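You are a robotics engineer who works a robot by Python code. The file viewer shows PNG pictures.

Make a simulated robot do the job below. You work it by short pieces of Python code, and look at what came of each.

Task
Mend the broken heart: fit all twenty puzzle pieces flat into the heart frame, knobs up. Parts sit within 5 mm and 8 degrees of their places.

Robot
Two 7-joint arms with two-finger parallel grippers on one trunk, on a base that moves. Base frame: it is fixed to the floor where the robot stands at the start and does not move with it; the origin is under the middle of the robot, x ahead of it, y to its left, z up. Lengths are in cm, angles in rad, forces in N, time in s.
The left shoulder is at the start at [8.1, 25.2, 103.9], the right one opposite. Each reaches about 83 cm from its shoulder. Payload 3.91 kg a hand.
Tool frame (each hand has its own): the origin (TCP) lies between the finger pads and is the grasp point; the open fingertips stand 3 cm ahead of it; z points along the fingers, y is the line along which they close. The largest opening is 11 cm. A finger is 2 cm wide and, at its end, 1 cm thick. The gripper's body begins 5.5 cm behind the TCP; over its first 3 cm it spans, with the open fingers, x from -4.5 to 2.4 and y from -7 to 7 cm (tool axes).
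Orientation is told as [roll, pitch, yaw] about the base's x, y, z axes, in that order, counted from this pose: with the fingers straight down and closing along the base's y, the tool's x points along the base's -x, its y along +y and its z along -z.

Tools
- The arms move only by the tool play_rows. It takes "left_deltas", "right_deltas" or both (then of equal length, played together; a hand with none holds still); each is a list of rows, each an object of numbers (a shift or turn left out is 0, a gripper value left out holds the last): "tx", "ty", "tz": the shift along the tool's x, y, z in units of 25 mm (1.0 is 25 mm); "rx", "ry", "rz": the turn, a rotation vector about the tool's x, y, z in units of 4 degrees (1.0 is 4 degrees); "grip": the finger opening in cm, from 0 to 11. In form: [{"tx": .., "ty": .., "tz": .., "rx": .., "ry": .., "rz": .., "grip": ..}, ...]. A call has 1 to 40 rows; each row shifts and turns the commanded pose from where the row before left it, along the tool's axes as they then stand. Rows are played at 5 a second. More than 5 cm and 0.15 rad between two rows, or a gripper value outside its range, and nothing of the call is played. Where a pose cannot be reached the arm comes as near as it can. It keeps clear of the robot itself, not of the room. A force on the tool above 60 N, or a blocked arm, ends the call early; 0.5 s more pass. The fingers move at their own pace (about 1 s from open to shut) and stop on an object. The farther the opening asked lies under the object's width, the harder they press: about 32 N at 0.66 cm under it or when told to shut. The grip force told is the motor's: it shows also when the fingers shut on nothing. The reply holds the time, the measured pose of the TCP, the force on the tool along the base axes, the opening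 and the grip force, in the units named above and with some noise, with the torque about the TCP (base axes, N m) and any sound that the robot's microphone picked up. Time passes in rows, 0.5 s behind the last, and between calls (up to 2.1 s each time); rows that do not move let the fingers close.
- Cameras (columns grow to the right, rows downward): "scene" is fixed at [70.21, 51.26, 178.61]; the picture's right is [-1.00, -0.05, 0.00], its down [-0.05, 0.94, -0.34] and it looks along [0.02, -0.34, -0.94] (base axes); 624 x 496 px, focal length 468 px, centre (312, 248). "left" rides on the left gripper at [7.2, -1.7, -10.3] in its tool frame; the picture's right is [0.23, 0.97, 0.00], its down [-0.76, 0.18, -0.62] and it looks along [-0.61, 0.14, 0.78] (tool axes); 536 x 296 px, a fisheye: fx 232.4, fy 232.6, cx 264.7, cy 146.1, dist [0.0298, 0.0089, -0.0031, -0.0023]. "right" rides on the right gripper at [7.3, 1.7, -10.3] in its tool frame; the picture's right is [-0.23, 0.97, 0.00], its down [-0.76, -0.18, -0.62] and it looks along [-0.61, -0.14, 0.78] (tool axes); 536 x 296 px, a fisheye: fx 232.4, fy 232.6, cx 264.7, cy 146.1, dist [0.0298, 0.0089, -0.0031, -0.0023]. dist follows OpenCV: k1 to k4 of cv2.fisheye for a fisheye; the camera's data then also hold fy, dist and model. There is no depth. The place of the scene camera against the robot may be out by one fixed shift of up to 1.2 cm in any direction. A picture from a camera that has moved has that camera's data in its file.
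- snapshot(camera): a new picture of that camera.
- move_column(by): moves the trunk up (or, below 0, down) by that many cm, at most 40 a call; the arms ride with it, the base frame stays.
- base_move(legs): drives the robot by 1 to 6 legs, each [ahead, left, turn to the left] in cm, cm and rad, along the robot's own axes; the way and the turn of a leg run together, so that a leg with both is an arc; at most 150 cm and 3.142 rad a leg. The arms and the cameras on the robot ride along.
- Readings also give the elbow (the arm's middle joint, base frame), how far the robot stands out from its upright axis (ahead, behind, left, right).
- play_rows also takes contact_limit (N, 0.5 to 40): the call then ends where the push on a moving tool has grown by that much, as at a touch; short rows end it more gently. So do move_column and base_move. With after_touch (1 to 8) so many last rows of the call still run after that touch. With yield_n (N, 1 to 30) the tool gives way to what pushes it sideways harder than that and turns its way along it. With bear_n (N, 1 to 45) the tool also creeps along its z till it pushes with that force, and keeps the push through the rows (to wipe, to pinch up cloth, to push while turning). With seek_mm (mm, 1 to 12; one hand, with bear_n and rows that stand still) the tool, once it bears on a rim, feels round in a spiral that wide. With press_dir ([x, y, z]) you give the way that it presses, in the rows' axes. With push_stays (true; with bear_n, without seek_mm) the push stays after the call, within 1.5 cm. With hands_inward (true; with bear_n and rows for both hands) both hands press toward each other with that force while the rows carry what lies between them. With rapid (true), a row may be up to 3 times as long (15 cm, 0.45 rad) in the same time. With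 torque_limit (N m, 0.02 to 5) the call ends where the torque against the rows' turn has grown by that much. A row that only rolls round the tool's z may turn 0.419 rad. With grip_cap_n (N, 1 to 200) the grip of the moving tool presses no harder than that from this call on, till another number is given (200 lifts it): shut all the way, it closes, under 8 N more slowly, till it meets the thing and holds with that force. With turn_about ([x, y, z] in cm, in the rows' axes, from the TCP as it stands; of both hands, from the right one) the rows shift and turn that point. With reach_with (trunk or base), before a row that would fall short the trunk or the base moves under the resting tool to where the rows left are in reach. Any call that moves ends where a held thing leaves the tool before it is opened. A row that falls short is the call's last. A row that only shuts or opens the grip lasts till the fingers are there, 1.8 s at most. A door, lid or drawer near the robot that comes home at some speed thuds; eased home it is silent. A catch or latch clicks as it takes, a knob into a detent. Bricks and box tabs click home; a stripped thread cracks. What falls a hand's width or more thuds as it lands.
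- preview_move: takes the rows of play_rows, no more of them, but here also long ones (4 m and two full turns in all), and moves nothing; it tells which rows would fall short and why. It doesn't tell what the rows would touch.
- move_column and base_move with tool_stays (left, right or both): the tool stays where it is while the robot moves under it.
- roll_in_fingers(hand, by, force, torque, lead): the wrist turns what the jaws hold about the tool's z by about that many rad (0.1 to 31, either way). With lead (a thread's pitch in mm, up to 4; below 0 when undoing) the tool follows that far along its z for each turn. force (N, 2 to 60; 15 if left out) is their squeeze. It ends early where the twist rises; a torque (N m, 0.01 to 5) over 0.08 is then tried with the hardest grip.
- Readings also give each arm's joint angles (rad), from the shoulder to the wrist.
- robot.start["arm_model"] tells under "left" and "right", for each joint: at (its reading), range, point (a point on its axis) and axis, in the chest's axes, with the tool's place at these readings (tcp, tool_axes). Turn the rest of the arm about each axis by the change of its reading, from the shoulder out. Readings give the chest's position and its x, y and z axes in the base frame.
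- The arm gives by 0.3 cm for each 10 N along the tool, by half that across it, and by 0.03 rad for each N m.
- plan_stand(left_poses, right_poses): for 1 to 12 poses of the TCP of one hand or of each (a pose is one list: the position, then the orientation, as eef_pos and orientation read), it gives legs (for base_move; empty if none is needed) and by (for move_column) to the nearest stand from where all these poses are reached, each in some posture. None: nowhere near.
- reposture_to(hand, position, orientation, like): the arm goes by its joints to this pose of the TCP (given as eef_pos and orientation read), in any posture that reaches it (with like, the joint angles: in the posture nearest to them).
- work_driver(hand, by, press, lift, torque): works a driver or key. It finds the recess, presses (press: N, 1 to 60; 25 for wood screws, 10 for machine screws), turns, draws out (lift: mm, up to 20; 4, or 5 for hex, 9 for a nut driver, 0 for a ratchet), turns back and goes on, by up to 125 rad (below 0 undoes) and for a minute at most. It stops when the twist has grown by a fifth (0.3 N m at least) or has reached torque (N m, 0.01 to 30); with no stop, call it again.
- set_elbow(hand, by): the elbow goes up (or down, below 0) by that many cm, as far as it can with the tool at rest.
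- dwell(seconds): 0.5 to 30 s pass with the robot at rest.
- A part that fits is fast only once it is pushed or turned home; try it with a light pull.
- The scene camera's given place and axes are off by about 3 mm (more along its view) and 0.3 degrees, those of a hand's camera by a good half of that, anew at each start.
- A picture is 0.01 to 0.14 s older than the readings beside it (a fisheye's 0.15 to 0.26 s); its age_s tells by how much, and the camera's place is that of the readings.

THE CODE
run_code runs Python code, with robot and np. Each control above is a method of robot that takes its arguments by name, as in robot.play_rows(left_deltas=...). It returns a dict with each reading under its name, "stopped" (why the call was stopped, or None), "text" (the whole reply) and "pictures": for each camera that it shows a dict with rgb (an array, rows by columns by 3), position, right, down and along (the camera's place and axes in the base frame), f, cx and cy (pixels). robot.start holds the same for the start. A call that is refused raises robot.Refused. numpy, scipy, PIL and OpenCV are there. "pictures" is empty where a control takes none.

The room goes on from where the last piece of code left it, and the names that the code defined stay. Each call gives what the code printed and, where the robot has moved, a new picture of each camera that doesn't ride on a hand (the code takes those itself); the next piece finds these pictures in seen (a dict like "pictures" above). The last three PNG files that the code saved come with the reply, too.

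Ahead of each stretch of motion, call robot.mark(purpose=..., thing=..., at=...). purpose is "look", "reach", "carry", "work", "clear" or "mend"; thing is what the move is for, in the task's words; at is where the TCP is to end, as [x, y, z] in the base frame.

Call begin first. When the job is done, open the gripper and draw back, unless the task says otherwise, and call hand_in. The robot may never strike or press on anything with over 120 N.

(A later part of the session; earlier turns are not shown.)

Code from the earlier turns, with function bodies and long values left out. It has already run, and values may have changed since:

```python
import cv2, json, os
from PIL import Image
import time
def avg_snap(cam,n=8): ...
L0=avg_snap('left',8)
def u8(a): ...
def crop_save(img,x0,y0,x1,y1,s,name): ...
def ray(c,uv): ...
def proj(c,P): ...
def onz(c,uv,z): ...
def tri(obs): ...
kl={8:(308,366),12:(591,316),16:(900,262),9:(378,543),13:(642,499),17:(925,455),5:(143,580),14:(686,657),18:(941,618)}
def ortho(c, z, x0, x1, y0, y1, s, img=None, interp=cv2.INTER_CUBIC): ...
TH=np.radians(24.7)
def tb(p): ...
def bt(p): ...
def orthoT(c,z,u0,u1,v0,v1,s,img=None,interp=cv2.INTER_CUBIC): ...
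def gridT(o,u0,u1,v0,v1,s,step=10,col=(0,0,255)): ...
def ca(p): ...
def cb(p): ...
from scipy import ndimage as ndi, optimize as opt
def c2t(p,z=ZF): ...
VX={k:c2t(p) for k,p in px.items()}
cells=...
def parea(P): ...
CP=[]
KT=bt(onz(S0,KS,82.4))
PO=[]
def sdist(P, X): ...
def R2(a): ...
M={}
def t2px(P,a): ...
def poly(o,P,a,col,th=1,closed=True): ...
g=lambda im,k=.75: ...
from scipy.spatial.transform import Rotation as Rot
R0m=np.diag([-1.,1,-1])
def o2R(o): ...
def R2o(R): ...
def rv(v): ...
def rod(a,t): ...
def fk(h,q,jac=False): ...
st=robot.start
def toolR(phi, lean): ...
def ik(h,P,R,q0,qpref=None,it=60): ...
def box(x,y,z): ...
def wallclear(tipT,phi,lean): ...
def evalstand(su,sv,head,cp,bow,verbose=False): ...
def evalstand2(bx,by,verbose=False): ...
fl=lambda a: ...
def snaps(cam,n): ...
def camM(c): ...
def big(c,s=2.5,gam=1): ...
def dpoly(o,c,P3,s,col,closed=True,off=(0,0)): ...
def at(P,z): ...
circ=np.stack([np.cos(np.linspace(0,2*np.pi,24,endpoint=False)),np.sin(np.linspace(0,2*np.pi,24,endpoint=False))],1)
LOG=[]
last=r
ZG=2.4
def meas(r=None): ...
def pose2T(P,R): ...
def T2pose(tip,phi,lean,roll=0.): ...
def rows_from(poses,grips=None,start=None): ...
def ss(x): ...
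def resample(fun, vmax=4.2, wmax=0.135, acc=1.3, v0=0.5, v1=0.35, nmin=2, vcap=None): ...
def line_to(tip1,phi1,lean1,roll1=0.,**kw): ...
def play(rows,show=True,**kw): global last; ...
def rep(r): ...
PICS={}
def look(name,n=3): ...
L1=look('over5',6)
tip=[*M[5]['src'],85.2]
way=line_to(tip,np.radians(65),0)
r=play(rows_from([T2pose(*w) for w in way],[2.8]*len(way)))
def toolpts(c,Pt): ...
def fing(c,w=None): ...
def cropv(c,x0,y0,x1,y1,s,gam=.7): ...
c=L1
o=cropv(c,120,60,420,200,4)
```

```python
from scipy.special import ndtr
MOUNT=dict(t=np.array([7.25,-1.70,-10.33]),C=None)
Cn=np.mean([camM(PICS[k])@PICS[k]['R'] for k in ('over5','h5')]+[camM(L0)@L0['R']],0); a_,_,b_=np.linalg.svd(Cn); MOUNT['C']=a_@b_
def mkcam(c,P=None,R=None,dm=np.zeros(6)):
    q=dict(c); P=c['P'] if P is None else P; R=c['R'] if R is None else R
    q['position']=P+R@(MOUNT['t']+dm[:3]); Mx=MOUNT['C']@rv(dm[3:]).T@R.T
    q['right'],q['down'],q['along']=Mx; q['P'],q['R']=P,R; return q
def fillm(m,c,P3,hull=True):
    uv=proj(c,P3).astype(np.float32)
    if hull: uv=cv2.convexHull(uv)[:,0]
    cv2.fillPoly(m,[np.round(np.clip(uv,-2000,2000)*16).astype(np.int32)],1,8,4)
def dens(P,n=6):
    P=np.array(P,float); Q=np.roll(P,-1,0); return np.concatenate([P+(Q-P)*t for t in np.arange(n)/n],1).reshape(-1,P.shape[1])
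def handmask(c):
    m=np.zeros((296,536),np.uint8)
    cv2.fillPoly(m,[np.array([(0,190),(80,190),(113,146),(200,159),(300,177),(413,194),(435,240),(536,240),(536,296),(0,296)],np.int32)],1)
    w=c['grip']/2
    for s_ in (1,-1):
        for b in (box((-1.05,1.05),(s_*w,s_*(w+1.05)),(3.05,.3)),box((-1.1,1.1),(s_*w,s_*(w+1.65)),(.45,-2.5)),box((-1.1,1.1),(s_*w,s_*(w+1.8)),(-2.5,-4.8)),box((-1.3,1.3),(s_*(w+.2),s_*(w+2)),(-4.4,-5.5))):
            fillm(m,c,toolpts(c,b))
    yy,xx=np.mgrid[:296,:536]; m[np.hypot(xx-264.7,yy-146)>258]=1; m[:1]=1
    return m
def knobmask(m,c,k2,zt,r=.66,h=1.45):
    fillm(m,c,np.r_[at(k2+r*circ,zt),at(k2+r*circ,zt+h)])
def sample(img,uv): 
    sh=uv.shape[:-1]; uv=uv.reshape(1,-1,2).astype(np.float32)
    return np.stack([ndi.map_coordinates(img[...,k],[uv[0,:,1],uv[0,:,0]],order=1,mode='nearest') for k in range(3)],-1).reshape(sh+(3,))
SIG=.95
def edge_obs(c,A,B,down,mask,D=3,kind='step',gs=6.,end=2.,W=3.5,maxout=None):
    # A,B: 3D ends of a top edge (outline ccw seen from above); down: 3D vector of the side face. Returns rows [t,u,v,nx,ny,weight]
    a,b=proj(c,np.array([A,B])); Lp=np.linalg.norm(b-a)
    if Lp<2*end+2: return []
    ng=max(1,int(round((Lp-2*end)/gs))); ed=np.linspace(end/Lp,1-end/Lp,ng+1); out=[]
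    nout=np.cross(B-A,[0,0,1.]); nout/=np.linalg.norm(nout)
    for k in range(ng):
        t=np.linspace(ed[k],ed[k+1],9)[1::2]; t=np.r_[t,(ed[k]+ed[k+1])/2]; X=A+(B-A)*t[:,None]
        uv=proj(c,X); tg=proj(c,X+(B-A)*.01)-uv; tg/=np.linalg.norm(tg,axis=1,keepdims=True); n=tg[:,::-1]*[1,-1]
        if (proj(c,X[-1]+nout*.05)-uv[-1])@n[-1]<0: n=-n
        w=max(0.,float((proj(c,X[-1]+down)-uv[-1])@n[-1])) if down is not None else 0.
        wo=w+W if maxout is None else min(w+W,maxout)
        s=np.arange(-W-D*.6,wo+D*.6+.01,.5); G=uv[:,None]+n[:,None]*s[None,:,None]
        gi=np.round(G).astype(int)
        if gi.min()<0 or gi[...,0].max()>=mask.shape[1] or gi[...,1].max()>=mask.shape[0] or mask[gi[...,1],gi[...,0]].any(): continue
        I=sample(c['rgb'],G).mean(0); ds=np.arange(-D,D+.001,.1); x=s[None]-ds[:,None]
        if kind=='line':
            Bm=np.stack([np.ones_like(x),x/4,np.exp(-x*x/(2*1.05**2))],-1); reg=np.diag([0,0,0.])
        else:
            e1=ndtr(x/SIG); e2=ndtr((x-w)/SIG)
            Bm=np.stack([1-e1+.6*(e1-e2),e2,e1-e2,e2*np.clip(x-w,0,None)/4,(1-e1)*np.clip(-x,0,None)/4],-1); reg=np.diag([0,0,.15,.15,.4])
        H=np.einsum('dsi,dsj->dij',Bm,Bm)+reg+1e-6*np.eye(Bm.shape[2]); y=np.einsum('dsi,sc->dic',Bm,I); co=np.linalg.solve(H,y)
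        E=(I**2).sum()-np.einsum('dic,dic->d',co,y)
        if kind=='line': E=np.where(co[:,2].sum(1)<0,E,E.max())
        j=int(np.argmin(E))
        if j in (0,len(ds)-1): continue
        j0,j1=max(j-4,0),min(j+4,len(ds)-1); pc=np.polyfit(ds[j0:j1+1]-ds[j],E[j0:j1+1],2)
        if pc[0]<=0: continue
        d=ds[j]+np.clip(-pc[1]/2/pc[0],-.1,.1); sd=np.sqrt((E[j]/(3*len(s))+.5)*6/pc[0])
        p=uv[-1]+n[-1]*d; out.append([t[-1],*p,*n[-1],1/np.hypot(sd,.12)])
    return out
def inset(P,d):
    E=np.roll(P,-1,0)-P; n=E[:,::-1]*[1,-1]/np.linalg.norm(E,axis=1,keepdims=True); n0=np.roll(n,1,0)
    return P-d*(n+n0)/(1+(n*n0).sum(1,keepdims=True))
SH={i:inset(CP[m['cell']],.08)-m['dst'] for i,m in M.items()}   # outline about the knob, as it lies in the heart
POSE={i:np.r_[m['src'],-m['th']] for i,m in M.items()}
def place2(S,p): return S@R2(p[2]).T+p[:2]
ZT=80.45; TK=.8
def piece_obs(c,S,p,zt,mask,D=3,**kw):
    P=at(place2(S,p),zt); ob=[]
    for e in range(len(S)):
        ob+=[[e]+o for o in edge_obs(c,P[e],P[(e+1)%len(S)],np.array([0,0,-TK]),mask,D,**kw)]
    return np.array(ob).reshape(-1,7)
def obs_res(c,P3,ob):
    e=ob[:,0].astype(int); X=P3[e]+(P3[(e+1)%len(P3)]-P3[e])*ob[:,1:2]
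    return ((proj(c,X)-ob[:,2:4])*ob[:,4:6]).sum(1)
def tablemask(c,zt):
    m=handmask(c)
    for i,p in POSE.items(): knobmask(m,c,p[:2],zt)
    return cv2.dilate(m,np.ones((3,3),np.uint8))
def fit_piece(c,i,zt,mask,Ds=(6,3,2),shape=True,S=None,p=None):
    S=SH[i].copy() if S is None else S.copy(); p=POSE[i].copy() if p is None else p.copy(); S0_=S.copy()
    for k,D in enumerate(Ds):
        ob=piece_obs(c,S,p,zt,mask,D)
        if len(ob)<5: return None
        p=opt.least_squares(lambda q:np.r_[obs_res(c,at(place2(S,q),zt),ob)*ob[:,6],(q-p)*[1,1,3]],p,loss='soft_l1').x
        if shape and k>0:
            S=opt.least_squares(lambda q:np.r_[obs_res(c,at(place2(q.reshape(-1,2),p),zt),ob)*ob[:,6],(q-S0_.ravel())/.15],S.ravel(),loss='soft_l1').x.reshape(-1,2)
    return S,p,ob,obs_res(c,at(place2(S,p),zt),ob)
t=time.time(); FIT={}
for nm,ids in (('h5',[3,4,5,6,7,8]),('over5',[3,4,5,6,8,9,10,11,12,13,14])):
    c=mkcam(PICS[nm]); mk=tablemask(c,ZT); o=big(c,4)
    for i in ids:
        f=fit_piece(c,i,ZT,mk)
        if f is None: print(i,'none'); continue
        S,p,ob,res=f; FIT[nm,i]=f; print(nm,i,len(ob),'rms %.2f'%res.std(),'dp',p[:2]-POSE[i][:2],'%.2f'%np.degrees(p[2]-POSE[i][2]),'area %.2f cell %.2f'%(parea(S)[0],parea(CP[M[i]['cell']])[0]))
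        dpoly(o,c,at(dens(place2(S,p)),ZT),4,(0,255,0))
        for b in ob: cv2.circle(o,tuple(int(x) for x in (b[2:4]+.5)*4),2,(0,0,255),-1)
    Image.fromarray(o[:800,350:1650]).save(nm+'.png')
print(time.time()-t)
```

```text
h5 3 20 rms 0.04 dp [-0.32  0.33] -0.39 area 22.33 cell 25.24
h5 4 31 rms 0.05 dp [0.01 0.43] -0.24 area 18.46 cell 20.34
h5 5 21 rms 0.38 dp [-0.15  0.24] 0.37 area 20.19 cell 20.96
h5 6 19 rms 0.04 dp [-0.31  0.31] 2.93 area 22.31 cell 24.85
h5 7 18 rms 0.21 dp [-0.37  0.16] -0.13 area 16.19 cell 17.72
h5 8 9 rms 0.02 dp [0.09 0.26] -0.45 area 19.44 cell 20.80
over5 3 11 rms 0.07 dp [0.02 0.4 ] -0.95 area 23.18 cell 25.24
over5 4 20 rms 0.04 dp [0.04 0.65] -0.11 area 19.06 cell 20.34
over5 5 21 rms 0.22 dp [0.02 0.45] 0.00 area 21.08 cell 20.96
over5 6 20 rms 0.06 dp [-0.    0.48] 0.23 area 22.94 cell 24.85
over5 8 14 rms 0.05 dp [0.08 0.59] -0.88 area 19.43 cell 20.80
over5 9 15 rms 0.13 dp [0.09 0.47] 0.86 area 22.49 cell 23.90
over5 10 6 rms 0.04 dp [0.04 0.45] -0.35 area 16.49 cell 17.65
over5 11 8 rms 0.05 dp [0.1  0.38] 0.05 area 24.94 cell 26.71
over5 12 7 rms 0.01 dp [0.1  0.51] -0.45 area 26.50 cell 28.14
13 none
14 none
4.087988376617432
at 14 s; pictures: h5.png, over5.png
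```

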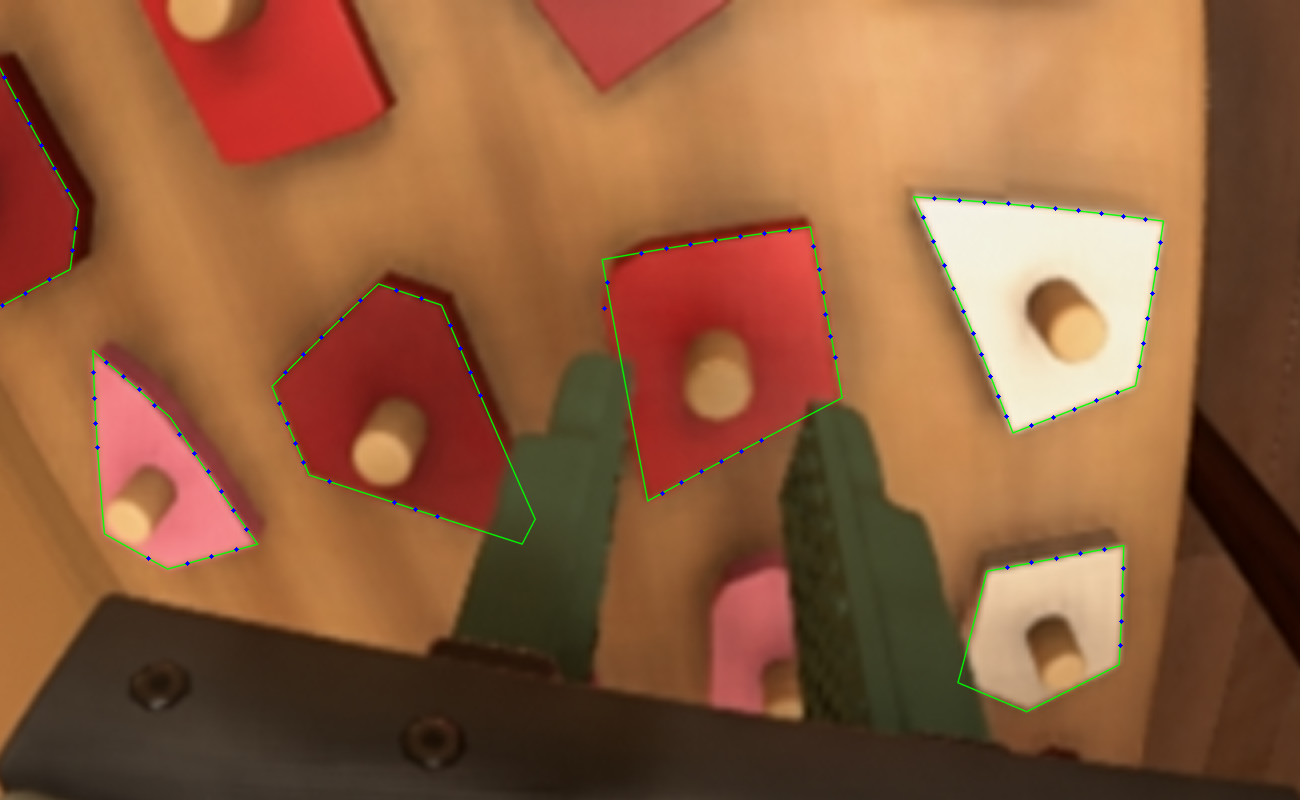

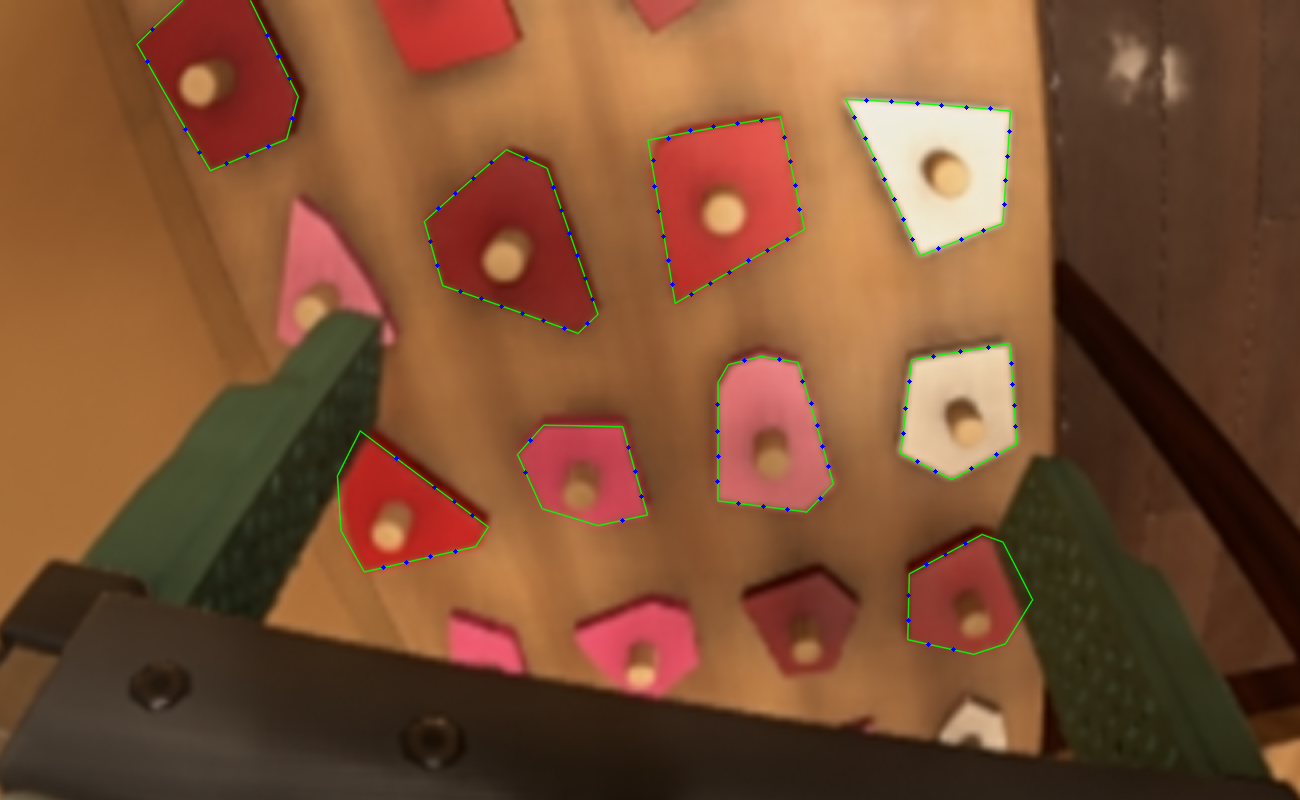

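```python
# finer rim outlines: vertices along the rim from the scene outline
RIMV={'a','b','d','v','t','w','w2','q','p','o','l','k','j','i','tip','a1','a2','b1','d1','p1','l1','l2','k1','i1','o1'}
tipc=VX['tip']; 
VX['tipL']=tipc+[.28,.75]; VX['tipR']=tipc+[.28,-.75]; VX['tip']=tipc+[-.05,0]; RIMV|={'tipL','tipR'}
cells[5]='w W w2 tipR tip tipL'.split()
CN=[]
for j,cn in enumerate(cells):
    P=np.array([VX[k] for k in cn]); cn=list(cn)
    if parea(P)[0]<0: cn=cn[::-1]
    CN.append(cn); CP[j]=np.array([VX[k] for k in cn])
SH={i:inset(CP[m['cell']],.08)-m['dst'] for i,m in M.items()}
PICS['start']=L0; L0['grip']=11.
SETS={'h5':[3,4,5,6,7,8],'over5':[3,4,5,6,8,9,10,11,12],'start':[8,9,12,13,14,16,17,18]}
ids=sorted(set(sum(SETS.values(),[])))
ZT=80.0
def bundle(OB,SH,POSE,ZT,dm):
    names=list(SETS)
    x0=np.r_[ZT,dm,np.zeros(6*len(names)),np.concatenate([place2(SH[i],POSE[i]).ravel() for i in ids])]
    offs={}; k=7+6*len(names)
    for i in ids: offs[i]=(k,k+SH[i].size); k+=SH[i].size
    def f(x):
        out=[x[1:4]/.12,x[4:7]/.004]
        for n,nm in enumerate(names):
            d=x[7+6*n:13+6*n]; c=mkcam(PICS[nm],PICS[nm]['P']+d[:3],rv(d[3:])@PICS[nm]['R'],x[1:7]); out+=[d[:3]/.03,d[3:]/.001]
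            for i in SETS[nm]:
                ob=OB[nm,i]
                if len(ob): out.append(obs_res(c,at(x[offs[i][0]:offs[i][1]].reshape(-1,2),x[0]),ob)*ob[:,6])
        for i in ids:
            P=x[offs[i][0]:offs[i][1]].reshape(-1,2); P0=place2(SH[i],POSE[i]); d=P-P0; out.append(((d-d.mean(0))/.2).ravel())
        return np.concatenate(out)
    r=opt.least_squares(f,x0,loss='soft_l1',max_nfev=12); x=r.x
    cov=np.linalg.pinv(r.jac.T@r.jac)
    return x,{i:x[offs[i][0]:offs[i][1]].reshape(-1,2) for i in ids},r,np.sqrt(np.diag(cov))
OB={}
for nm in SETS:
    c=mkcam(PICS[nm]); mk=tablemask(c,80.3)
    for i in SETS[nm]:
        f=fit_piece(c,i,80.3,mk); OB[nm,i]=f[2] if f else np.zeros((0,7))
x,PW,r,sd=bundle(OB,SH,POSE,80.0,np.zeros(6))
np.set_printoptions(precision=4)
print('ZT',x[0],sd[0],'mount',x[1:7],sd[1:7],'\n',x[7:25].reshape(-1,6),'rms',r.fun.std())
np.set_printoptions(precision=2)
for i in ids:
    A,cc=parea(PW[i]); P=CP[M[i]['cell']]; per=np.linalg.norm(P-np.roll(P,1,0),axis=1).sum()
    print(i,'centroid',cc,'vs scene',cc-POSE[i][:2],'inset %.3f'%((parea(P)[0]-A)/per))
```

```text
ZT 80.00024437931691 0.24535489458298426 mount [ 0.0006 -0.0003  0.0002  0.0061  0.0151  0.0009] [0.1137 0.1103 0.12   0.0045 0.0094 0.0036] 
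 [[ 0.0003 -0.0003 -0.0001 -0.0021 -0.0025 -0.0004]
 [-0.     -0.0002 -0.0001 -0.0052  0.0001  0.0007]
 [ 0.     -0.      0.     -0.0003 -0.0003 -0.0001]] rms 5.757704023619501
3 centroid [ 94.53 -20.27] vs scene [-0.03  0.15] inset 0.079
4 centroid [ 72.37 -11.89] vs scene [-0.1  -0.11] inset 0.079
5 centroid [ 79.62 -11.9 ] vs scene [ 0.07 -0.04] inset 0.079
6 centroid [ 86.69 -11.78] vs scene [0.   0.14] inset 0.079
7 centroid [ 93.76 -11.69] vs scene [0.03 0.07] inset 0.078
8 centroid [72.37 -2.64] vs scene [-0.07 -0.04] inset 0.079
9 centroid [79.53 -2.55] vs scene [-0.01  0.07] inset 0.079
10 centroid [86.66 -2.55] vs scene [0.   0.07] inset 0.079
11 centroid [94.58 -2.39] vs scene [-0.01  0.07] inset 0.079
12 centroid [72.4   6.64] vs scene [-0.02  0.06] inset 0.079
13 centroid [79.53  6.66] vs scene [0.   0.06] inset 0.079
14 centroid [86.64  6.66] vs scene [0.05 0.03] inset 0.079
16 centroid [72.36 15.82] vs scene [-0.04 -0.02] inset 0.078
17 centroid [79.48 15.84] vs scene [-0.03 -0.04] inset 0.078
18 centroid [86.62 15.86] vs scene [0.01 0.02] inset 0.079
at 14 s; pictures: none, as the robot has not moved
```

```python
def gn(f,x0,it=6,rob=2.,eps=1e-5):
    x=np.array(x0,float)
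    for n in range(it):
        r=f(x); J=np.empty((len(r),len(x)))
        for k in range(len(x)):
            y=x.copy(); y[k]+=eps; J[:,k]=(f(y)-r)/eps
        sc=max(rob,1.5*np.median(np.abs(r))*3) if n<it-2 else rob
        w=1/(1+(r/sc)**2) if n>0 else np.ones(len(r))
        H=J.T@(J*w[:,None])+1e-9*np.eye(len(x)); dx=-np.linalg.solve(H,J.T@(w*r)); x+=dx
    return x,f(x),np.sqrt(np.diag(np.linalg.inv(H)))
def bundle(OB,SETS,ZT,dm,sp=.03,sr=.001):
    names=list(SETS); ids=sorted(set(sum(SETS.values(),[])))
    x0=np.r_[ZT,dm,np.zeros(6*len(names)),np.concatenate([place2(SH[i],POSE[i]).ravel() for i in ids])]
    offs={}; k=7+6*len(names)
    for i in ids: offs[i]=(k,k+SH[i].size); k+=SH[i].size
    P0={i:place2(SH[i],POSE[i]) for i in ids}
    def f(x):
        out=[x[1:4]/.12,x[4:7]/.004]
        for n,nm in enumerate(names):
            d=x[7+6*n:13+6*n]; c=mkcam(PICS[nm],PICS[nm]['P']+d[:3],rv(d[3:])@PICS[nm]['R'],x[1:7]); out+=[d[:3]/sp,d[3:]/sr]
            for i in SETS[nm]:
                ob=OB[nm,i]
                if len(ob): out.append(obs_res(c,at(x[offs[i][0]:offs[i][1]].reshape(-1,2),x[0]),ob)*ob[:,6])
        for i in ids:
            d=x[offs[i][0]:offs[i][1]].reshape(-1,2)-P0[i]; out+=[((d-d.mean(0))/.2).ravel(),d.mean(0)/2]
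        return np.concatenate(out)
    x,r,sd=gn(f,x0)
    return x,{i:x[offs[i][0]:offs[i][1]].reshape(-1,2) for i in ids},r,sd
t=time.time()
x,PW,r,sd=bundle(OB,SETS,80.0,np.zeros(6))
np.set_printoptions(precision=4)
print('ZT',x[0],sd[0],'mount',x[1:7],sd[1:7],'\n',x[7:25].reshape(-1,6),'rms',r.std(),time.time()-t)
np.set_printoptions(precision=2)
for i in ids:
    A,cc=parea(PW[i]); P=CP[M[i]['cell']]; per=np.linalg.norm(P-np.roll(P,1,0),axis=1).sum()
    print(i,'centroid',cc,'vs scene',cc-POSE[i][:2],'inset %.3f'%((parea(P)[0]-A)/per))
```

```text
ZT 79.77046660511107 0.14959915372628382 mount [ 0.1376 -0.0295 -0.0007 -0.0027  0.0096 -0.0008] [0.1021 0.0908 0.12   0.0021 0.0023 0.003 ] 
 [[ 0.0217  0.001   0.0267  0.0003 -0.0001  0.0002]
 [-0.016  -0.004  -0.0232 -0.0003  0.0002 -0.0002]
 [-0.0036  0.0024 -0.0021  0.0001  0.0001  0.    ]] rms 0.44741907861176655 3.3919734954833984
3 centroid [ 94.57 -20.23] vs scene [0.01 0.19] inset 0.076
4 centroid [ 72.02 -11.44] vs scene [-0.46  0.34] inset 0.023
5 centroid [ 79.3 -11.5] vs scene [-0.25  0.36] inset 0.034
6 centroid [ 86.55 -11.53] vs scene [-0.13  0.4 ] inset 0.067
7 centroid [ 93.74 -11.56] vs scene [0.02 0.21] inset 0.037
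8 centroid [72.07 -2.1 ] vs scene [-0.37  0.5 ] inset 0.042
9 centroid [79.36 -2.17] vs scene [-0.18  0.46] inset 0.039
10 centroid [86.58 -2.19] vs scene [-0.08  0.43] inset 0.050
11 centroid [94.59 -2.13] vs scene [-0.    0.33] inset 0.084
12 centroid [72.18  7.17] vs scene [-0.23  0.6 ] inset 0.087
13 centroid [79.53  6.66] vs scene [0.   0.06] inset 0.079
14 centroid [86.64  6.66] vs scene [0.05 0.03] inset 0.079
16 centroid [72.36 15.82] vs scene [-0.04 -0.02] inset 0.078
17 centroid [79.48 15.84] vs scene [-0.03 -0.04] inset 0.078
18 centroid [86.62 15.86] vs scene [0.01 0.02] inset 0.079
at 14 s; pictures: none, as the robot has not moved
```

```python
r0=last; r=robot.dwell(seconds=.5); last=r; p=robot.snapshot(camera='left')['pictures']['left']
np.set_printoptions(precision=4)
for nm,rr,pp in (('start',st,L0),('over',LOG[-1][0],LOG[-1][1]),('h5',r0,PICS['h5']),('h5 later',r,p)):
    P,R=meas(rr); Pf,Rf,_,_=fk('left',rr['left_joint angles']); CRn=np.array(rr['chest axes']).T
    print(nm,P,rr['left_orientation'],'cam',pp['position'],'in tool',R.T@(pp['position']-P),Rot.from_matrix(MOUNT['C'].T@camM(pp)@R).as_rotvec(),'fk-eef',CRn@Pf+rr['chest position']-P)
c=PICS['h5']
for dm_ in (np.zeros(6),x[1:7]):
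    cc=mkcam(c,dm=dm_); print((proj(cc,toolpts(cc,[(1,1.385,3),(-1,1.385,3),(1,-1.385,3)]))-[190,70]+.5)*8-.5)
np.set_printoptions(precision=2)
```

```text
start [ 49.21  36.34 107.34] [0.0, 0.0, 0.0] cam [ 42.18  34.64 117.65] in tool [  7.03  -1.7  -10.31] [0.0001 0.0024 0.0006] fk-eef [ 0.0051 -0.0632 -0.0329]
over [77.52 22.5  99.96] [0.001, -0.004, 1.57] cam [ 79.36  15.16 110.23] in tool [  7.2974  -1.8355 -10.3011] [ 0.0004 -0.0006  0.0009] fk-eef [-0.0018 -0.0804 -0.0597]
h5 [77.19 22.31 87.48] [0.003, -0.004, 1.568] cam [79.05 14.96 97.85] in tool [  7.3032  -1.8493 -10.4049] [-0.0005 -0.0018 -0.0015] fk-eef [-0.0061  0.0328  0.0278]
h5 later [77.17 22.3  87.51] [0.003, -0.004, 1.57] cam [79.04 14.96 97.88] in tool [  7.297   -1.8446 -10.4049] [-0.0003 -0.0023 -0.0034] fk-eef [-0.0019 -0.0048 -0.0086]
[[796.4716 239.277 ]
 [730.308  441.6642]
 [456.4245 167.0729]]
[[786.2912 270.6564]
 [720.9615 471.2822]
 [448.014  199.8579]]
at 14 s; pictures: scene
```

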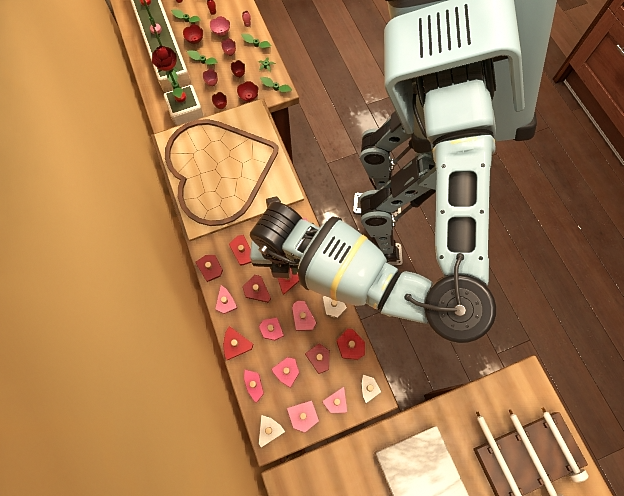

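```python
MOUNT['C']=(lambda A:(lambda a,_,b:a@b)(*np.linalg.svd(A)))(np.mean([camM(PICS[k])@PICS[k]['R'] for k in ('over5','h5','start')],0))
def fromcam(c,e=np.zeros(3)):
    R=camM(c).T@MOUNT['C']; return c['position']-e-R@MOUNT['t'],R
for k in PICS: PICS[k]['Pe'],PICS[k]['Re']=PICS[k]['P'],PICS[k]['R']
SETS={'h5':[3,4,5,6,7,8],'over5':[3,4,5,6,8,9,10,11,12]}
np.set_printoptions(precision=4)
for mode in ('eef','cam','fk'):
    for k in SETS:
        c=PICS[k]
        if mode=='cam': c['P'],c['R']=fromcam(c,np.array([.15,-.05,.03]))
        elif mode=='eef': c['P'],c['R']=c['Pe'],c['Re']
        else:
            rr=LOG[-1][0] if k=='over5' else last; Pf,Rf,_,_=fk('left',rr['left_joint angles']); CRn=np.array(rr['chest axes']).T; c['P']=CRn@Pf+rr['chest position']; c['R']=Rot.from_matrix(CRn@Rf).as_matrix()
    def bund2(sp,sr):
        names=list(SETS); ids=sorted(set(sum(SETS.values(),[])))
        x0=np.r_[80,np.zeros(6),np.concatenate([PW[i].ravel() for i in ids])]; offs={}; k=7
        for i in ids: offs[i]=(k,k+SH[i].size); k+=SH[i].size
        def f(x):
            out=[x[1:3]/sp,x[3:4]/.001,x[4:7]/sr]
            for nm in names:
                d=x[1:7]*(nm=='h5'); c=mkcam(PICS[nm]); c['position']=c['position']+d[:3]; c['right'],c['down'],c['along']=camM(c)@rv(d[3:]).T
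                for i in SETS[nm]:
                    ob=OB[nm,i]; out.append(obs_res(c,at(x[offs[i][0]:offs[i][1]].reshape(-1,2),x[0]),ob)*ob[:,6])
            for i in ids: out.append((x[offs[i][0]:offs[i][1]]-PW[i].ravel())/.5)
            return np.concatenate(out)
        return gn(f,x0,it=4)
    xx,rr,sd=bund2(1,.1); print(mode,'ZT %.3f'%xx[0],xx[1:7],'sd',sd[:7],rr.std())
np.set_printoptions(precision=2)
```

```text
eef ZT 79.849 [ 0.0638  0.0606  0.0001  0.0041 -0.0002 -0.0002] sd [0.0547 0.0336 0.0468 0.001  0.0026 0.0013 0.0008] 0.5551612476520539
cam ZT 79.996 [0.0557 0.0886 0.0001 0.0037 0.0008 0.0024] sd [0.0534 0.0333 0.0463 0.001  0.0025 0.0013 0.0008] 0.5091440141490691
fk ZT 79.971 [ 0.0517 -0.002   0.0001  0.0043 -0.0002 -0.0023] sd [0.0532 0.0333 0.0463 0.001  0.0025 0.0013 0.0008] 0.4901523677281691
at 14 s; pictures: none, as the robot has not moved
```

```python
ZT=79.92
c=PICS['h5']; c['P'],c['R']=meas(); c=mkcam(c); PICS['h5']=c
c2=PICS['over5']; c2['P'],c2['R']=c2['Pe'],c2['Re']
for i in PW:
    if i in (13,14,16,17,18): continue
    POSE[i][:2]=parea(PW[i])[1]
mk=tablemask(c,ZT); o=cropv(c,130,35,400,150,5,1)
def knob_fit(c,k2,zt,r=.62,h=1.5,free=True):
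    # silhouette of the knob against the piece's top
    ang=np.linspace(0,2*np.pi,40,endpoint=False); cs=np.stack([np.cos(ang),np.sin(ang)],1)
    def sil(q):
        uv=proj(c,np.r_[at(q[:2]+q[2]*cs,zt),at(q[:2]+q[2]*cs,zt+q[3])]); cen=uv.mean(0)
        return cen,(uv-cen)@cs.T
    q=np.r_[k2,r,h]
    for it in range(3):
        cen,H=sil(q); uv=proj(c,np.r_[at(q[:2]+q[2]*cs,zt),at(q[:2]+q[2]*cs,zt+q[3])]); pts=uv[H.argmax(0)]
        s=np.arange(-4,4.01,.25); I=sample(c['rgb'],pts[:,None]+cs[:,None]*s[None,:,None])
        ch=I[...,1]/I.sum(-1); ch=np.stack([ch*600,I[...,2]/I.sum(-1)*600],-1)
        gm=np.linalg.norm(ndi.gaussian_filter1d(ch,2,axis=1,order=1),axis=-1)[:,4:-4]; j=gm.argmax(1); sup=((pts*cs).sum(1)+s[4:-4][j])
        def f(x):
            cen,H=sil(x); return np.r_[(H.max(0)+cs@cen-sup)/.3,(x[2]-r)/(1 if free else .002),(x[3]-h)/(1 if free else .004)]
        q,res,_=gn(f,q,it=4)
    return q,res.std()*.3
for i in (3,4,5,6,7,8):
    S,p,ob,res=fit_piece(c,i,ZT,mk); cc=parea(place2(S,p))[1]
    q,e=knob_fit(c,cc,ZT); print(i,'centroid',cc,'knob',q,'rms %.2f'%e)
    for z in (ZT,ZT+q[3]): dpoly(o,c,at(q[:2]+q[2]*circ,z),5,(0,0,255),off=(130,35))
    dpoly(o,c,at(dens(place2(S,p)),ZT),5,(0,255,0),off=(130,35)); FIT['h5',i]=(S,p,q)
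Image.fromarray(o).save('a.png')
```

```text
3 centroid [ 94.64 -19.94] knob [ 94.81 -19.95   0.69   1.42] rms 0.16
4 centroid [ 72.17 -11.22] knob [ 72.15 -11.17   0.6    1.48] rms 0.16
5 centroid [ 79.34 -11.3 ] knob [ 79.41 -11.21   0.67   1.53] rms 0.15
6 centroid [ 86.64 -11.25] knob [ 86.69 -11.22   0.68   1.53] rms 0.20
7 centroid [ 93.86 -11.25] knob [ 93.94 -11.23   0.59   1.82] rms 0.58
8 centroid [72.18 -1.92] knob [72.19 -1.78  0.56  1.72] rms 0.96
at 14 s; pictures: a.png
```

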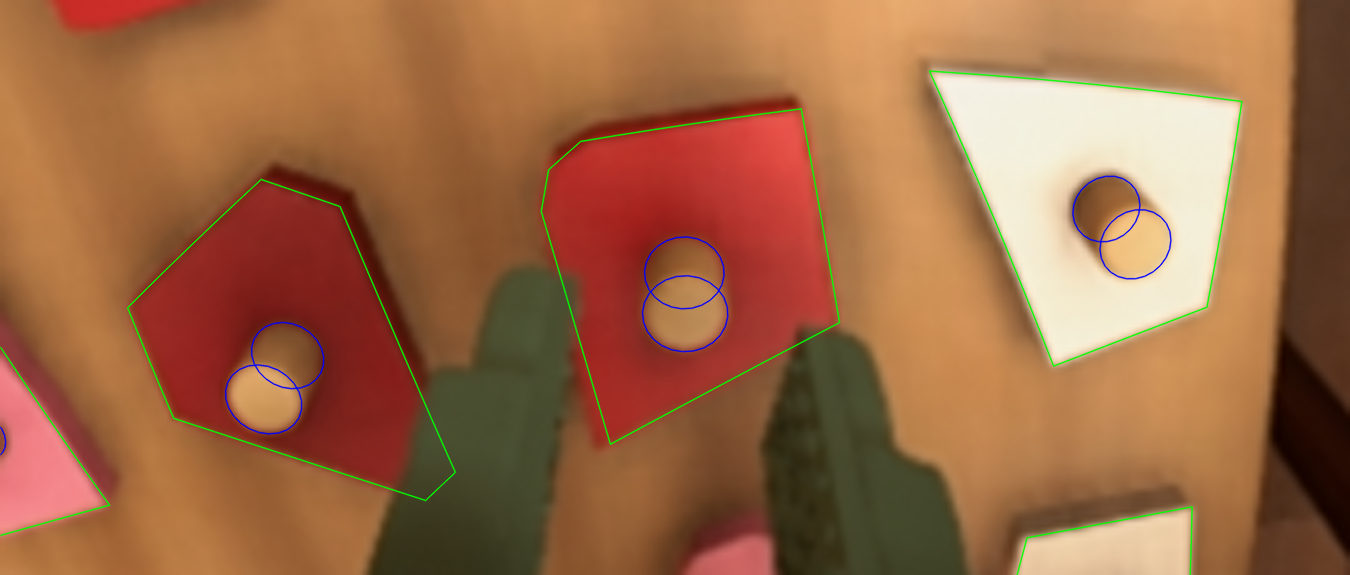

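```python
SH5,p5,q5=FIT['h5',5]
tip=[79.39,-11.23,ZT+.92]; ph=np.radians(65)
t0=pose2T(*meas())[0]
way=resample(lambda s:(np.r_[t0[:2]+(np.array(tip[:2])-t0[:2])*ss(s*1.7),t0[2]+(tip[2]-t0[2])*s],ph,0,0),vmax=1.6,acc=.6,v0=.4,v1=.25)
robot.mark(purpose='reach',thing='red puzzle piece for the tip',at=fl(T2pose(tip,ph,0)[0]))
rows=rows_from([T2pose(*w) for w in way])+[{},{'grip':0}]
r=play(rows); print(len(rows),tip)
c=mkcam(look('g5',3)); o=cropv(c,170,30,370,190,6,.9)
dpoly(o,c,at(dens(place2(SH5,p5)),ZT),6,(0,255,0),off=(170,30))
for f_ in fing(c): dpoly(o,c,toolpts(c,f_),6,(255,255,0),off=(170,30))
Image.fromarray(o).save('a.png')
```

```text
t=16.1 tip [ 79.52 -11.5   81.42] phi 64.74 lean -0.00 roll -0.06 F [-3.5, -0.2, 13.7] M [0.06, 0.21, -0.01] grip 1.18 32.2 q [-0.1   1.18  0.04  2.09  1.06 -1.43  2.02]  
7 [79.39, -11.23, 80.84]
at 16 s; pictures: scene, a.png
```

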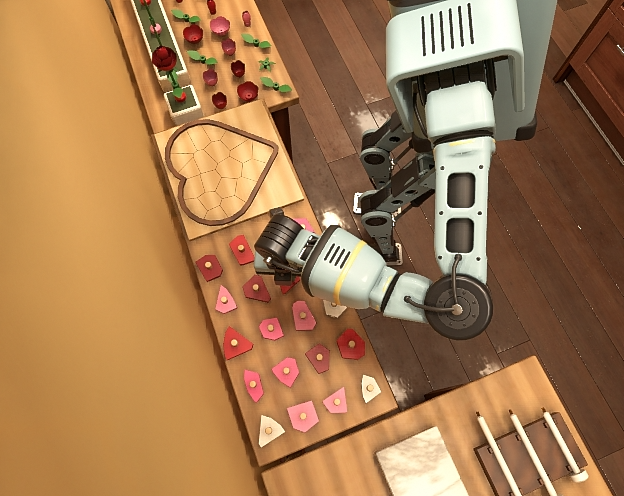

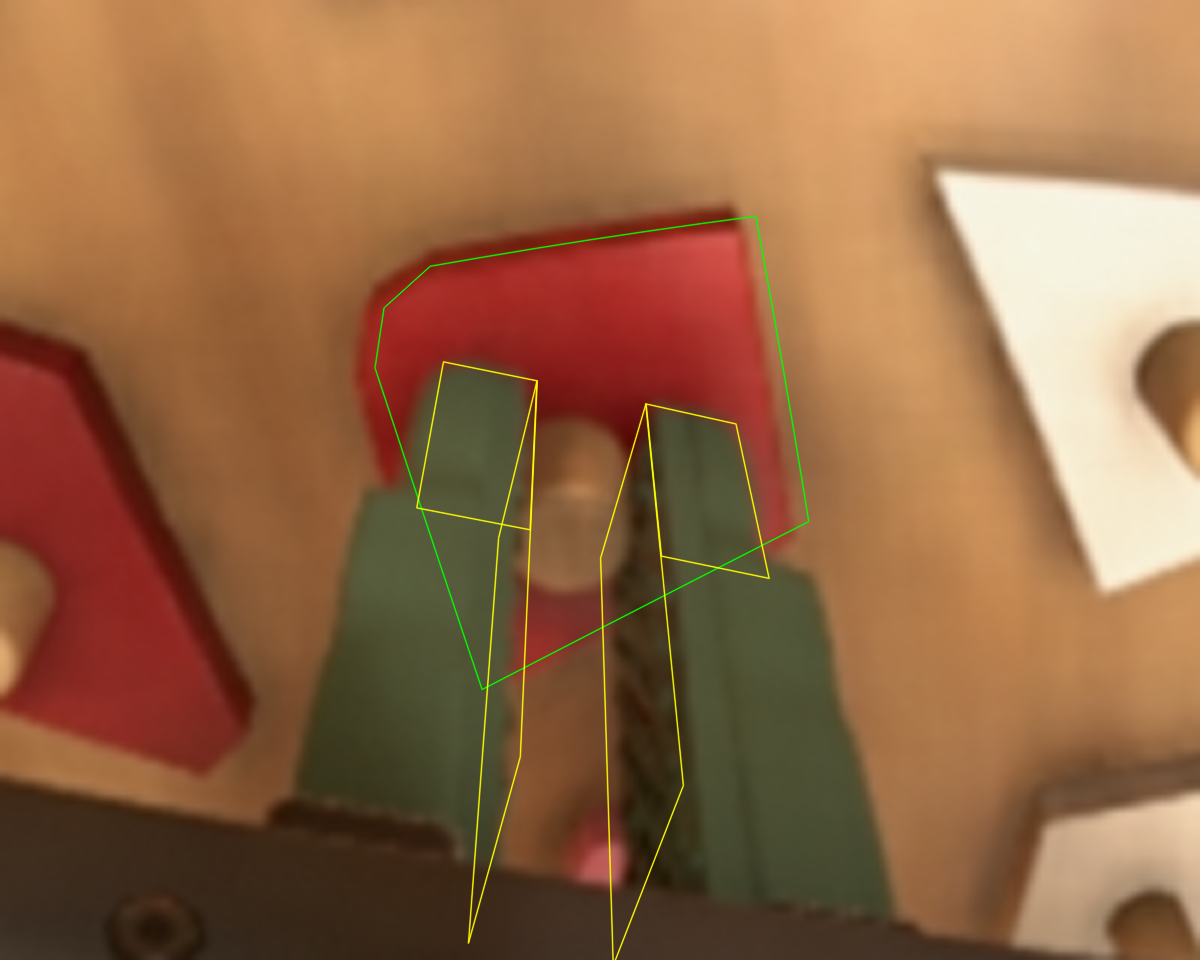

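```python
c=PICS['g5']; cg=mkcam(c); print('cam in tool',c['R'].T@(c['position']-c['P']))
PICS['h5']['position_rep']=None
for zt in (79.9,80.3,80.8):
    out=[]
    for nm in ('over5','h5','g5'):
        cc=mkcam(PICS[nm]); mk=tablemask(cc,zt); row={}
        for i in (4,6,3):
            f=fit_piece(cc,i,zt,mk,Ds=(8,5,3,2))
            if f: row[i]=np.r_[parea(place2(f[0],f[1]))[1],parea(f[0])[0],len(f[2])]
        print(zt,nm,row)
o=big(cg,2.5,.9); Image.fromarray(o).save('a.png')
```

```text
cam in tool [  7.23  -1.71 -10.56]
79.9 over5 {4: array([ 72.29, -11.09,  19.77,  20.  ]), 6: array([ 86.82, -11.16,  23.79,  19.  ]), 3: array([ 94.82, -19.87,  23.91,  11.  ])}
79.9 h5 {4: array([ 72.16, -11.21,  19.71,  31.  ]), 6: array([ 86.65, -11.24,  23.69,  18.  ]), 3: array([ 94.66, -19.94,  23.86,  20.  ])}
79.9 g5 {4: array([ 72.21, -11.02,  20.59,  38.  ]), 6: array([ 87.02, -11.18,  24.14,  25.  ]), 3: array([ 95.13, -19.94,  24.5 ,  18.  ])}
80.3 over5 {4: array([ 72.37, -11.19,  19.27,  18.  ]), 6: array([ 86.71, -11.27,  23.17,  19.  ]), 3: array([ 94.6 , -19.87,  23.38,  11.  ])}
80.3 h5 {4: array([ 72.29, -11.39,  18.84,  29.  ]), 6: array([ 86.45, -11.41,  22.73,  17.  ]), 3: array([ 94.29, -19.92,  22.78,  21.  ])}
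80.3 g5 {4: array([ 72.37, -11.24,  19.45,  35.  ]), 6: array([ 86.76, -11.34,  23.21,  23.  ]), 3: array([ 94.68, -19.95,  23.44,  17.  ])}
80.8 over5 {4: array([ 72.47, -11.33,  18.64,  18.  ]), 6: array([ 86.56, -11.37,  22.57,  18.  ]), 3: array([ 94.34, -19.91,  23.  ,  10.  ])}
80.8 h5 {4: array([ 72.45, -11.62,  17.81,  27.  ]), 6: array([ 86.22, -11.62,  21.55,  17.  ]), 3: array([ 93.83, -19.91,  21.48,  21.  ])}
80.8 g5 {4: array([ 71.74, -11.49,  17.69,  28.  ]), 6: array([ 86.46, -11.47,  22.69,  21.  ]), 3: array([ 94.09, -20.01,  22.53,  17.  ])}
at 16 s; pictures: a.png
```

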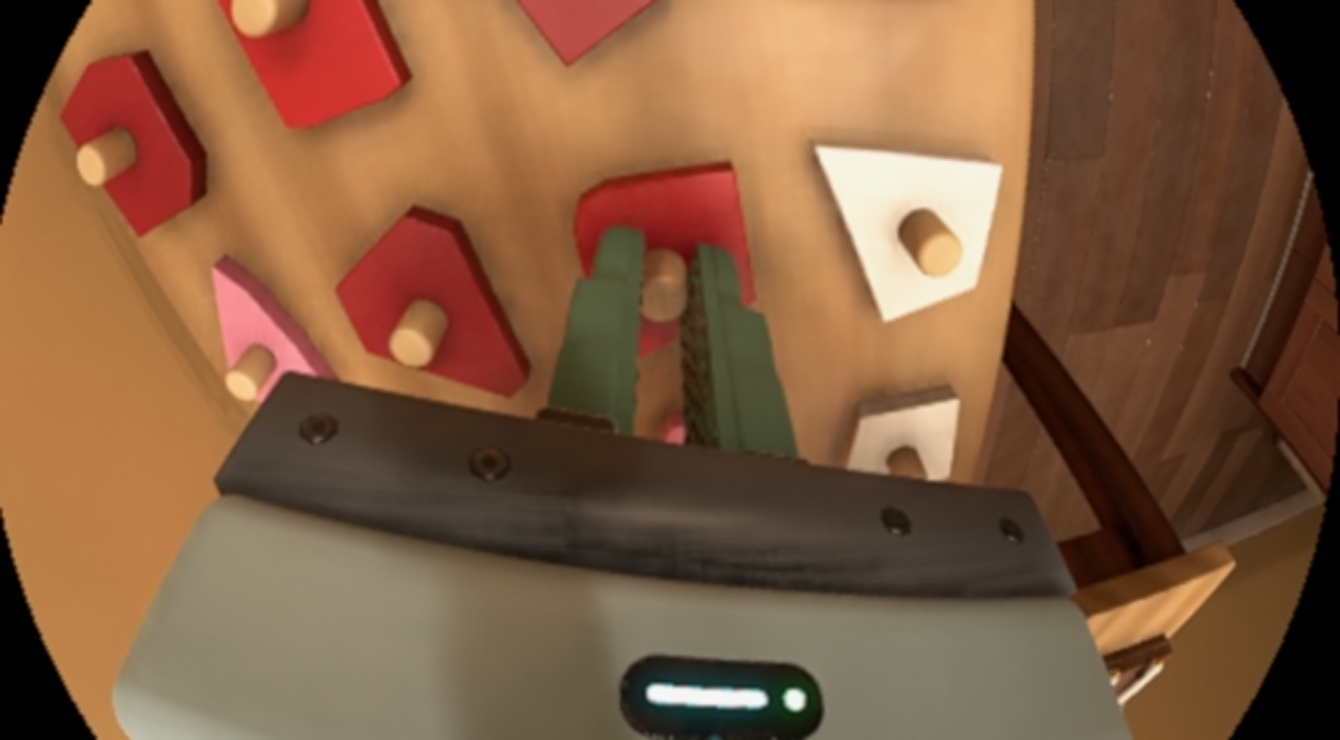

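```python
cA=mkcam(PICS['start'],*meas(st)); cB=mkcam(PICS['over5'])
def ccb(p): return (np.array(p)+.5)/7-.5+[180,10]
def blob(c,uv,r=3.2):
    uv=np.array(uv,float); yy,xx=np.mgrid[:296,:536]; I=c['rgb'][...,1]
    for k in range(6):
        m=np.hypot(xx-uv[0],yy-uv[1])<r+2; v=I[m]; w=np.clip(v-(np.percentile(v,95)+np.percentile(v,15))/2,0,None)>0
        uv=np.array([xx[m][w].mean(),yy[m][w].mean()])
    return uv
kB={5:ccb((619,303)),9:ccb((704,737)),8:ccb((1046,683)),12:(np.array((845,381))+.5)/4-.5+[120,60],13:(np.array((676,409))+.5)/4-.5+[120,60],14:(np.array((511,433))+.5)/4-.5+[120,60]}
for i in kB:
    a=(np.array(kl[i])+.5)/6-.5+[150,60]
    P,e=tri([(cA,a),(cB,kB[i])]); P2,e2=tri([(L0,a),(L1,kB[i])]); print(i,bt(P),np.round(e,2),bt(P2),np.round(e2,2))
print(last['text'])
r=robot.dwell(seconds=.5); last=r; rep(r); c=look('g5b',2); print(c['position'],PICS['g5']['position'],np.abs(c['rgb']-PICS['g5']['rgb']).mean())
Pf,Rf,_,_=fk('left',r['left_joint angles']); CRn=np.array(r['chest axes']).T; print('fk',CRn@Pf+r['chest position'],r['left_eef_pos'])
```

```text
5 [ 79.43 -11.37  81.89] [0.12 0.12] [ 79.58 -11.47  82.02] [0.03 0.03]
9 [79.49 -2.21 81.91] [0.1 0.1] [79.63 -2.33 82.02] [0. 0.]
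8 [72.39 -2.09 81.76] [0.11 0.11] [72.56 -2.23 81.86] [0.02 0.02]
12 [72.44  6.97 81.9 ] [0.07 0.07] [72.6   6.82 81.99] [0.03 0.03]
13 [79.52  6.97 81.89] [0.14 0.14] [79.66  6.83 81.98] [0.04 0.04]
14 [86.61  6.92 81.99] [0.06 0.06] [86.72  6.79 82.08] [0.05 0.05]
time_s: 16.1
left_eef_pos: [77.05, 22.78, 83.82]
left_orientation: [-0.001, 0.0, 1.561]
left_contact_force: [-3.5, -0.2, 13.7]
left_mean force: [-2.1, 0.58, 13.29]
left_moment: [0.06, 0.21, -0.01]
left_grip_width: 1.18
left_grasp_force: 32.2
left_joint angles: [-0.101, 1.178, 0.038, 2.086, 1.061, -1.429, 2.018]
left_elbow: [48.97, 33.85, 108.48]
right_eef_pos: [83.89, -26.22, 127.4]
right_orientation: [0.0, -0.001, 0.006]
right_contact_force: [-0.3, 0.1, -0.1]
right_mean force: [0.18, 0.03, -0.05]
right_moment: [-0.04, -0.02, -0.02]
right_grip_width: 10.99
right_grasp_force: 0.0
right_joint angles: [2.169, 0.274, -1.133, 1.731, -1.169, 2.011, -1.527]
right_elbow: [82.7, -53.38, 132.56]
left joints allow a turn about the tool's z of: [5.061, -1.571]
trunk travel left (down, up): [-46.9, 4.5]
robot x, y, heading: [47.62, -22.27, 0.007]
stands out: [43.1, 28.0, 63.7, 38.4]
chest position: [49.23, -22.2, 122.14]
chest axes: [[0.9546, 0.0061, -0.2978], [-0.0062, 1.0, 0.0006], [0.2978, 0.0012, 0.9546]]
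t=16.6 tip [ 79.52 -11.5   81.42] phi 64.68 lean -0.00 roll -0.06 F [-1.9, 0.8, 13.7] M [0.08, 0.18, -0.03] grip 1.17 32.0 q [-0.1   1.18  0.04  2.09  1.06 -1.43  2.02]  
[78.68 15.53 94.38] [78.68 15.53 94.38] 1.0441946
fk [76.86 22.8  84.03] [77.05, 22.78, 83.82]
at 17 s; pictures: scene
```

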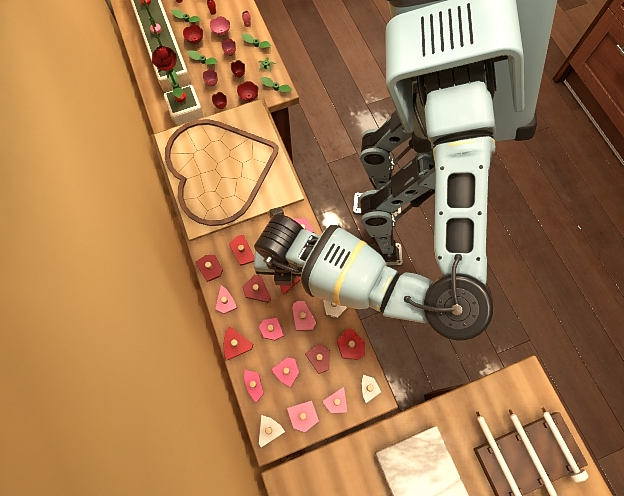

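```python
def near(a,ref): return ref+(a-ref+np.pi)%(2*np.pi)-np.pi
PHI=np.radians(65)   # unwrapped yaw of the hand
def arc_to(tip1,phi1,lean1,ztop,roll1=0.,up0=1.2,dn1=.6,minclear=1.6,**kw):
    t0,p0,l0,r0=pose2T(*meas()); p0=near(p0,PHI); tip1=np.array(tip1,float)
    D=max(np.linalg.norm(tip1[:2]-t0[:2]),abs(phi1-p0)*20,4.)
    h0=ztop-t0[2]; h1=ztop-tip1[2]; Lt=D+h0+h1
    a0=min(up0,h0*.6)/Lt; a1=1-min(dn1,h1*.6)/Lt; b0=min(.5,(h0*1.5+.5)/Lt); b1=max(.5,1-(h1*1.5+.5)/Lt)
    S=np.linspace(0,1,801); e=min(.2,4/Lt)
    wgt=ss((S-a0)/e)*ss((a1-S)/e); Hs=np.cumsum(wgt); Hs=(Hs-Hs[0])/(Hs[-1]-Hs[0])
    def mk(bulge):
        def fun(s):
            h=np.interp(s,S,Hs); xy=t0[:2]+(tip1[:2]-t0[:2])*h; xy=xy-[bulge*np.sin(np.pi*h),0]
            z=ztop-h0*(1-min(s/b0,1))**2-h1*(1-min((1-s)/(1-b1),1))**2
            return np.r_[xy,z],p0+(phi1-p0)*h,l0+(lean1-l0)*h,r0+(roll1-r0)*h
        return fun
    ends=min(wallclear(t0,p0,l0),wallclear(tip1,phi1,lean1))
    for bulge in np.arange(0,16,1.):
        f=mk(bulge); cl=np.array([wallclear(*f(s)[:3]) for s in np.linspace(0,1,41)])
        if cl.min()>=min(ends-.05,3.5) and cl[12:29].min()>=3.5: break
    assert cl.min()>=minclear,(cl.min(),ends)
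    return resample(f,**kw),bulge,cl.min()
def go(way,grips=None,pre=(),post=(),check=True,**kw):
    global PHI
    rows=list(pre)+rows_from([T2pose(*w) for w in way],grips)+list(post)
    assert len(rows)<=40,len(rows)
    if check:
        tx=robot.preview_move(left_deltas=rows)['text']
        if 'every row is in reach' not in tx: print('PREVIEW:',tx); raise RuntimeError('reach')
    r=play(rows,**kw); PHI=near(pose2T(*meas())[1],way[-1][1]); return r
tip=[M[5]['dst'][0]-.15,M[5]['dst'][1]+.35,84.0]; ph=np.radians(64.7)+M[5]['th']
way,bulge,cl=arc_to(tip,ph,0,86.2); print(len(way),bulge,cl); print(np.array([np.r_[w[0],np.degrees(w[1])] for w in way]))
robot.mark(purpose='carry',thing='red puzzle piece for the tip',at=fl(T2pose([tip[0],tip[1],81.9],ph,0)[0]))
r=go(way)
c=mkcam(look('p5',4)); o=big(c,2.5)
for j in range(20): dpoly(o,c,at(dens(CP[j]+[-.15,.35]),80.3),2.5,(0,0,255))
Image.fromarray(o).save('a.png'); crop_save(c['rgb'],130,0,410,190,5,'b.png')
```

```text
21 0.0 12.376265648208033
[[ 79.52 -11.5   82.58  64.68]
 [ 79.45 -11.94  84.88  62.85]
 [ 79.18 -13.56  86.04  56.02]
 [ 78.87 -15.39  86.2   48.33]
 [ 78.56 -17.21  86.2   40.64]
 [ 78.25 -19.04  86.2   32.95]
 [ 77.95 -20.87  86.2   25.26]
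 [ 77.64 -22.69  86.2   17.58]
 [ 77.33 -24.52  86.2    9.89]
 [ 77.03 -26.35  86.2    2.2 ]
 [ 76.72 -28.18  86.2   -5.49]
 [ 76.41 -30.    86.2  -13.18]
 [ 76.11 -31.83  86.2  -20.87]
 [ 75.8  -33.66  86.2  -28.56]
 [ 75.49 -35.48  86.2  -36.25]
 [ 75.18 -37.31  86.2  -43.94]
 [ 74.88 -39.14  86.2  -51.63]
 [ 74.57 -40.96  86.2  -59.32]
 [ 74.31 -42.53  86.2  -65.91]
 [ 74.18 -43.31  85.02 -69.2 ]
 [ 74.18 -43.31  84.   -69.21]]
t=21.3 tip [ 73.99 -43.06  83.98] phi -68.99 lean 0.52 roll -0.06 F [-0.2, 0.1, 0.3] M [-0.02, -0.02, -0.01] grip 1.17 31.7 q [ 1.04  0.59 -1.11  2.02  0.93 -1.77  0.42]
at 21 s; pictures: scene, a.png, b.png
```

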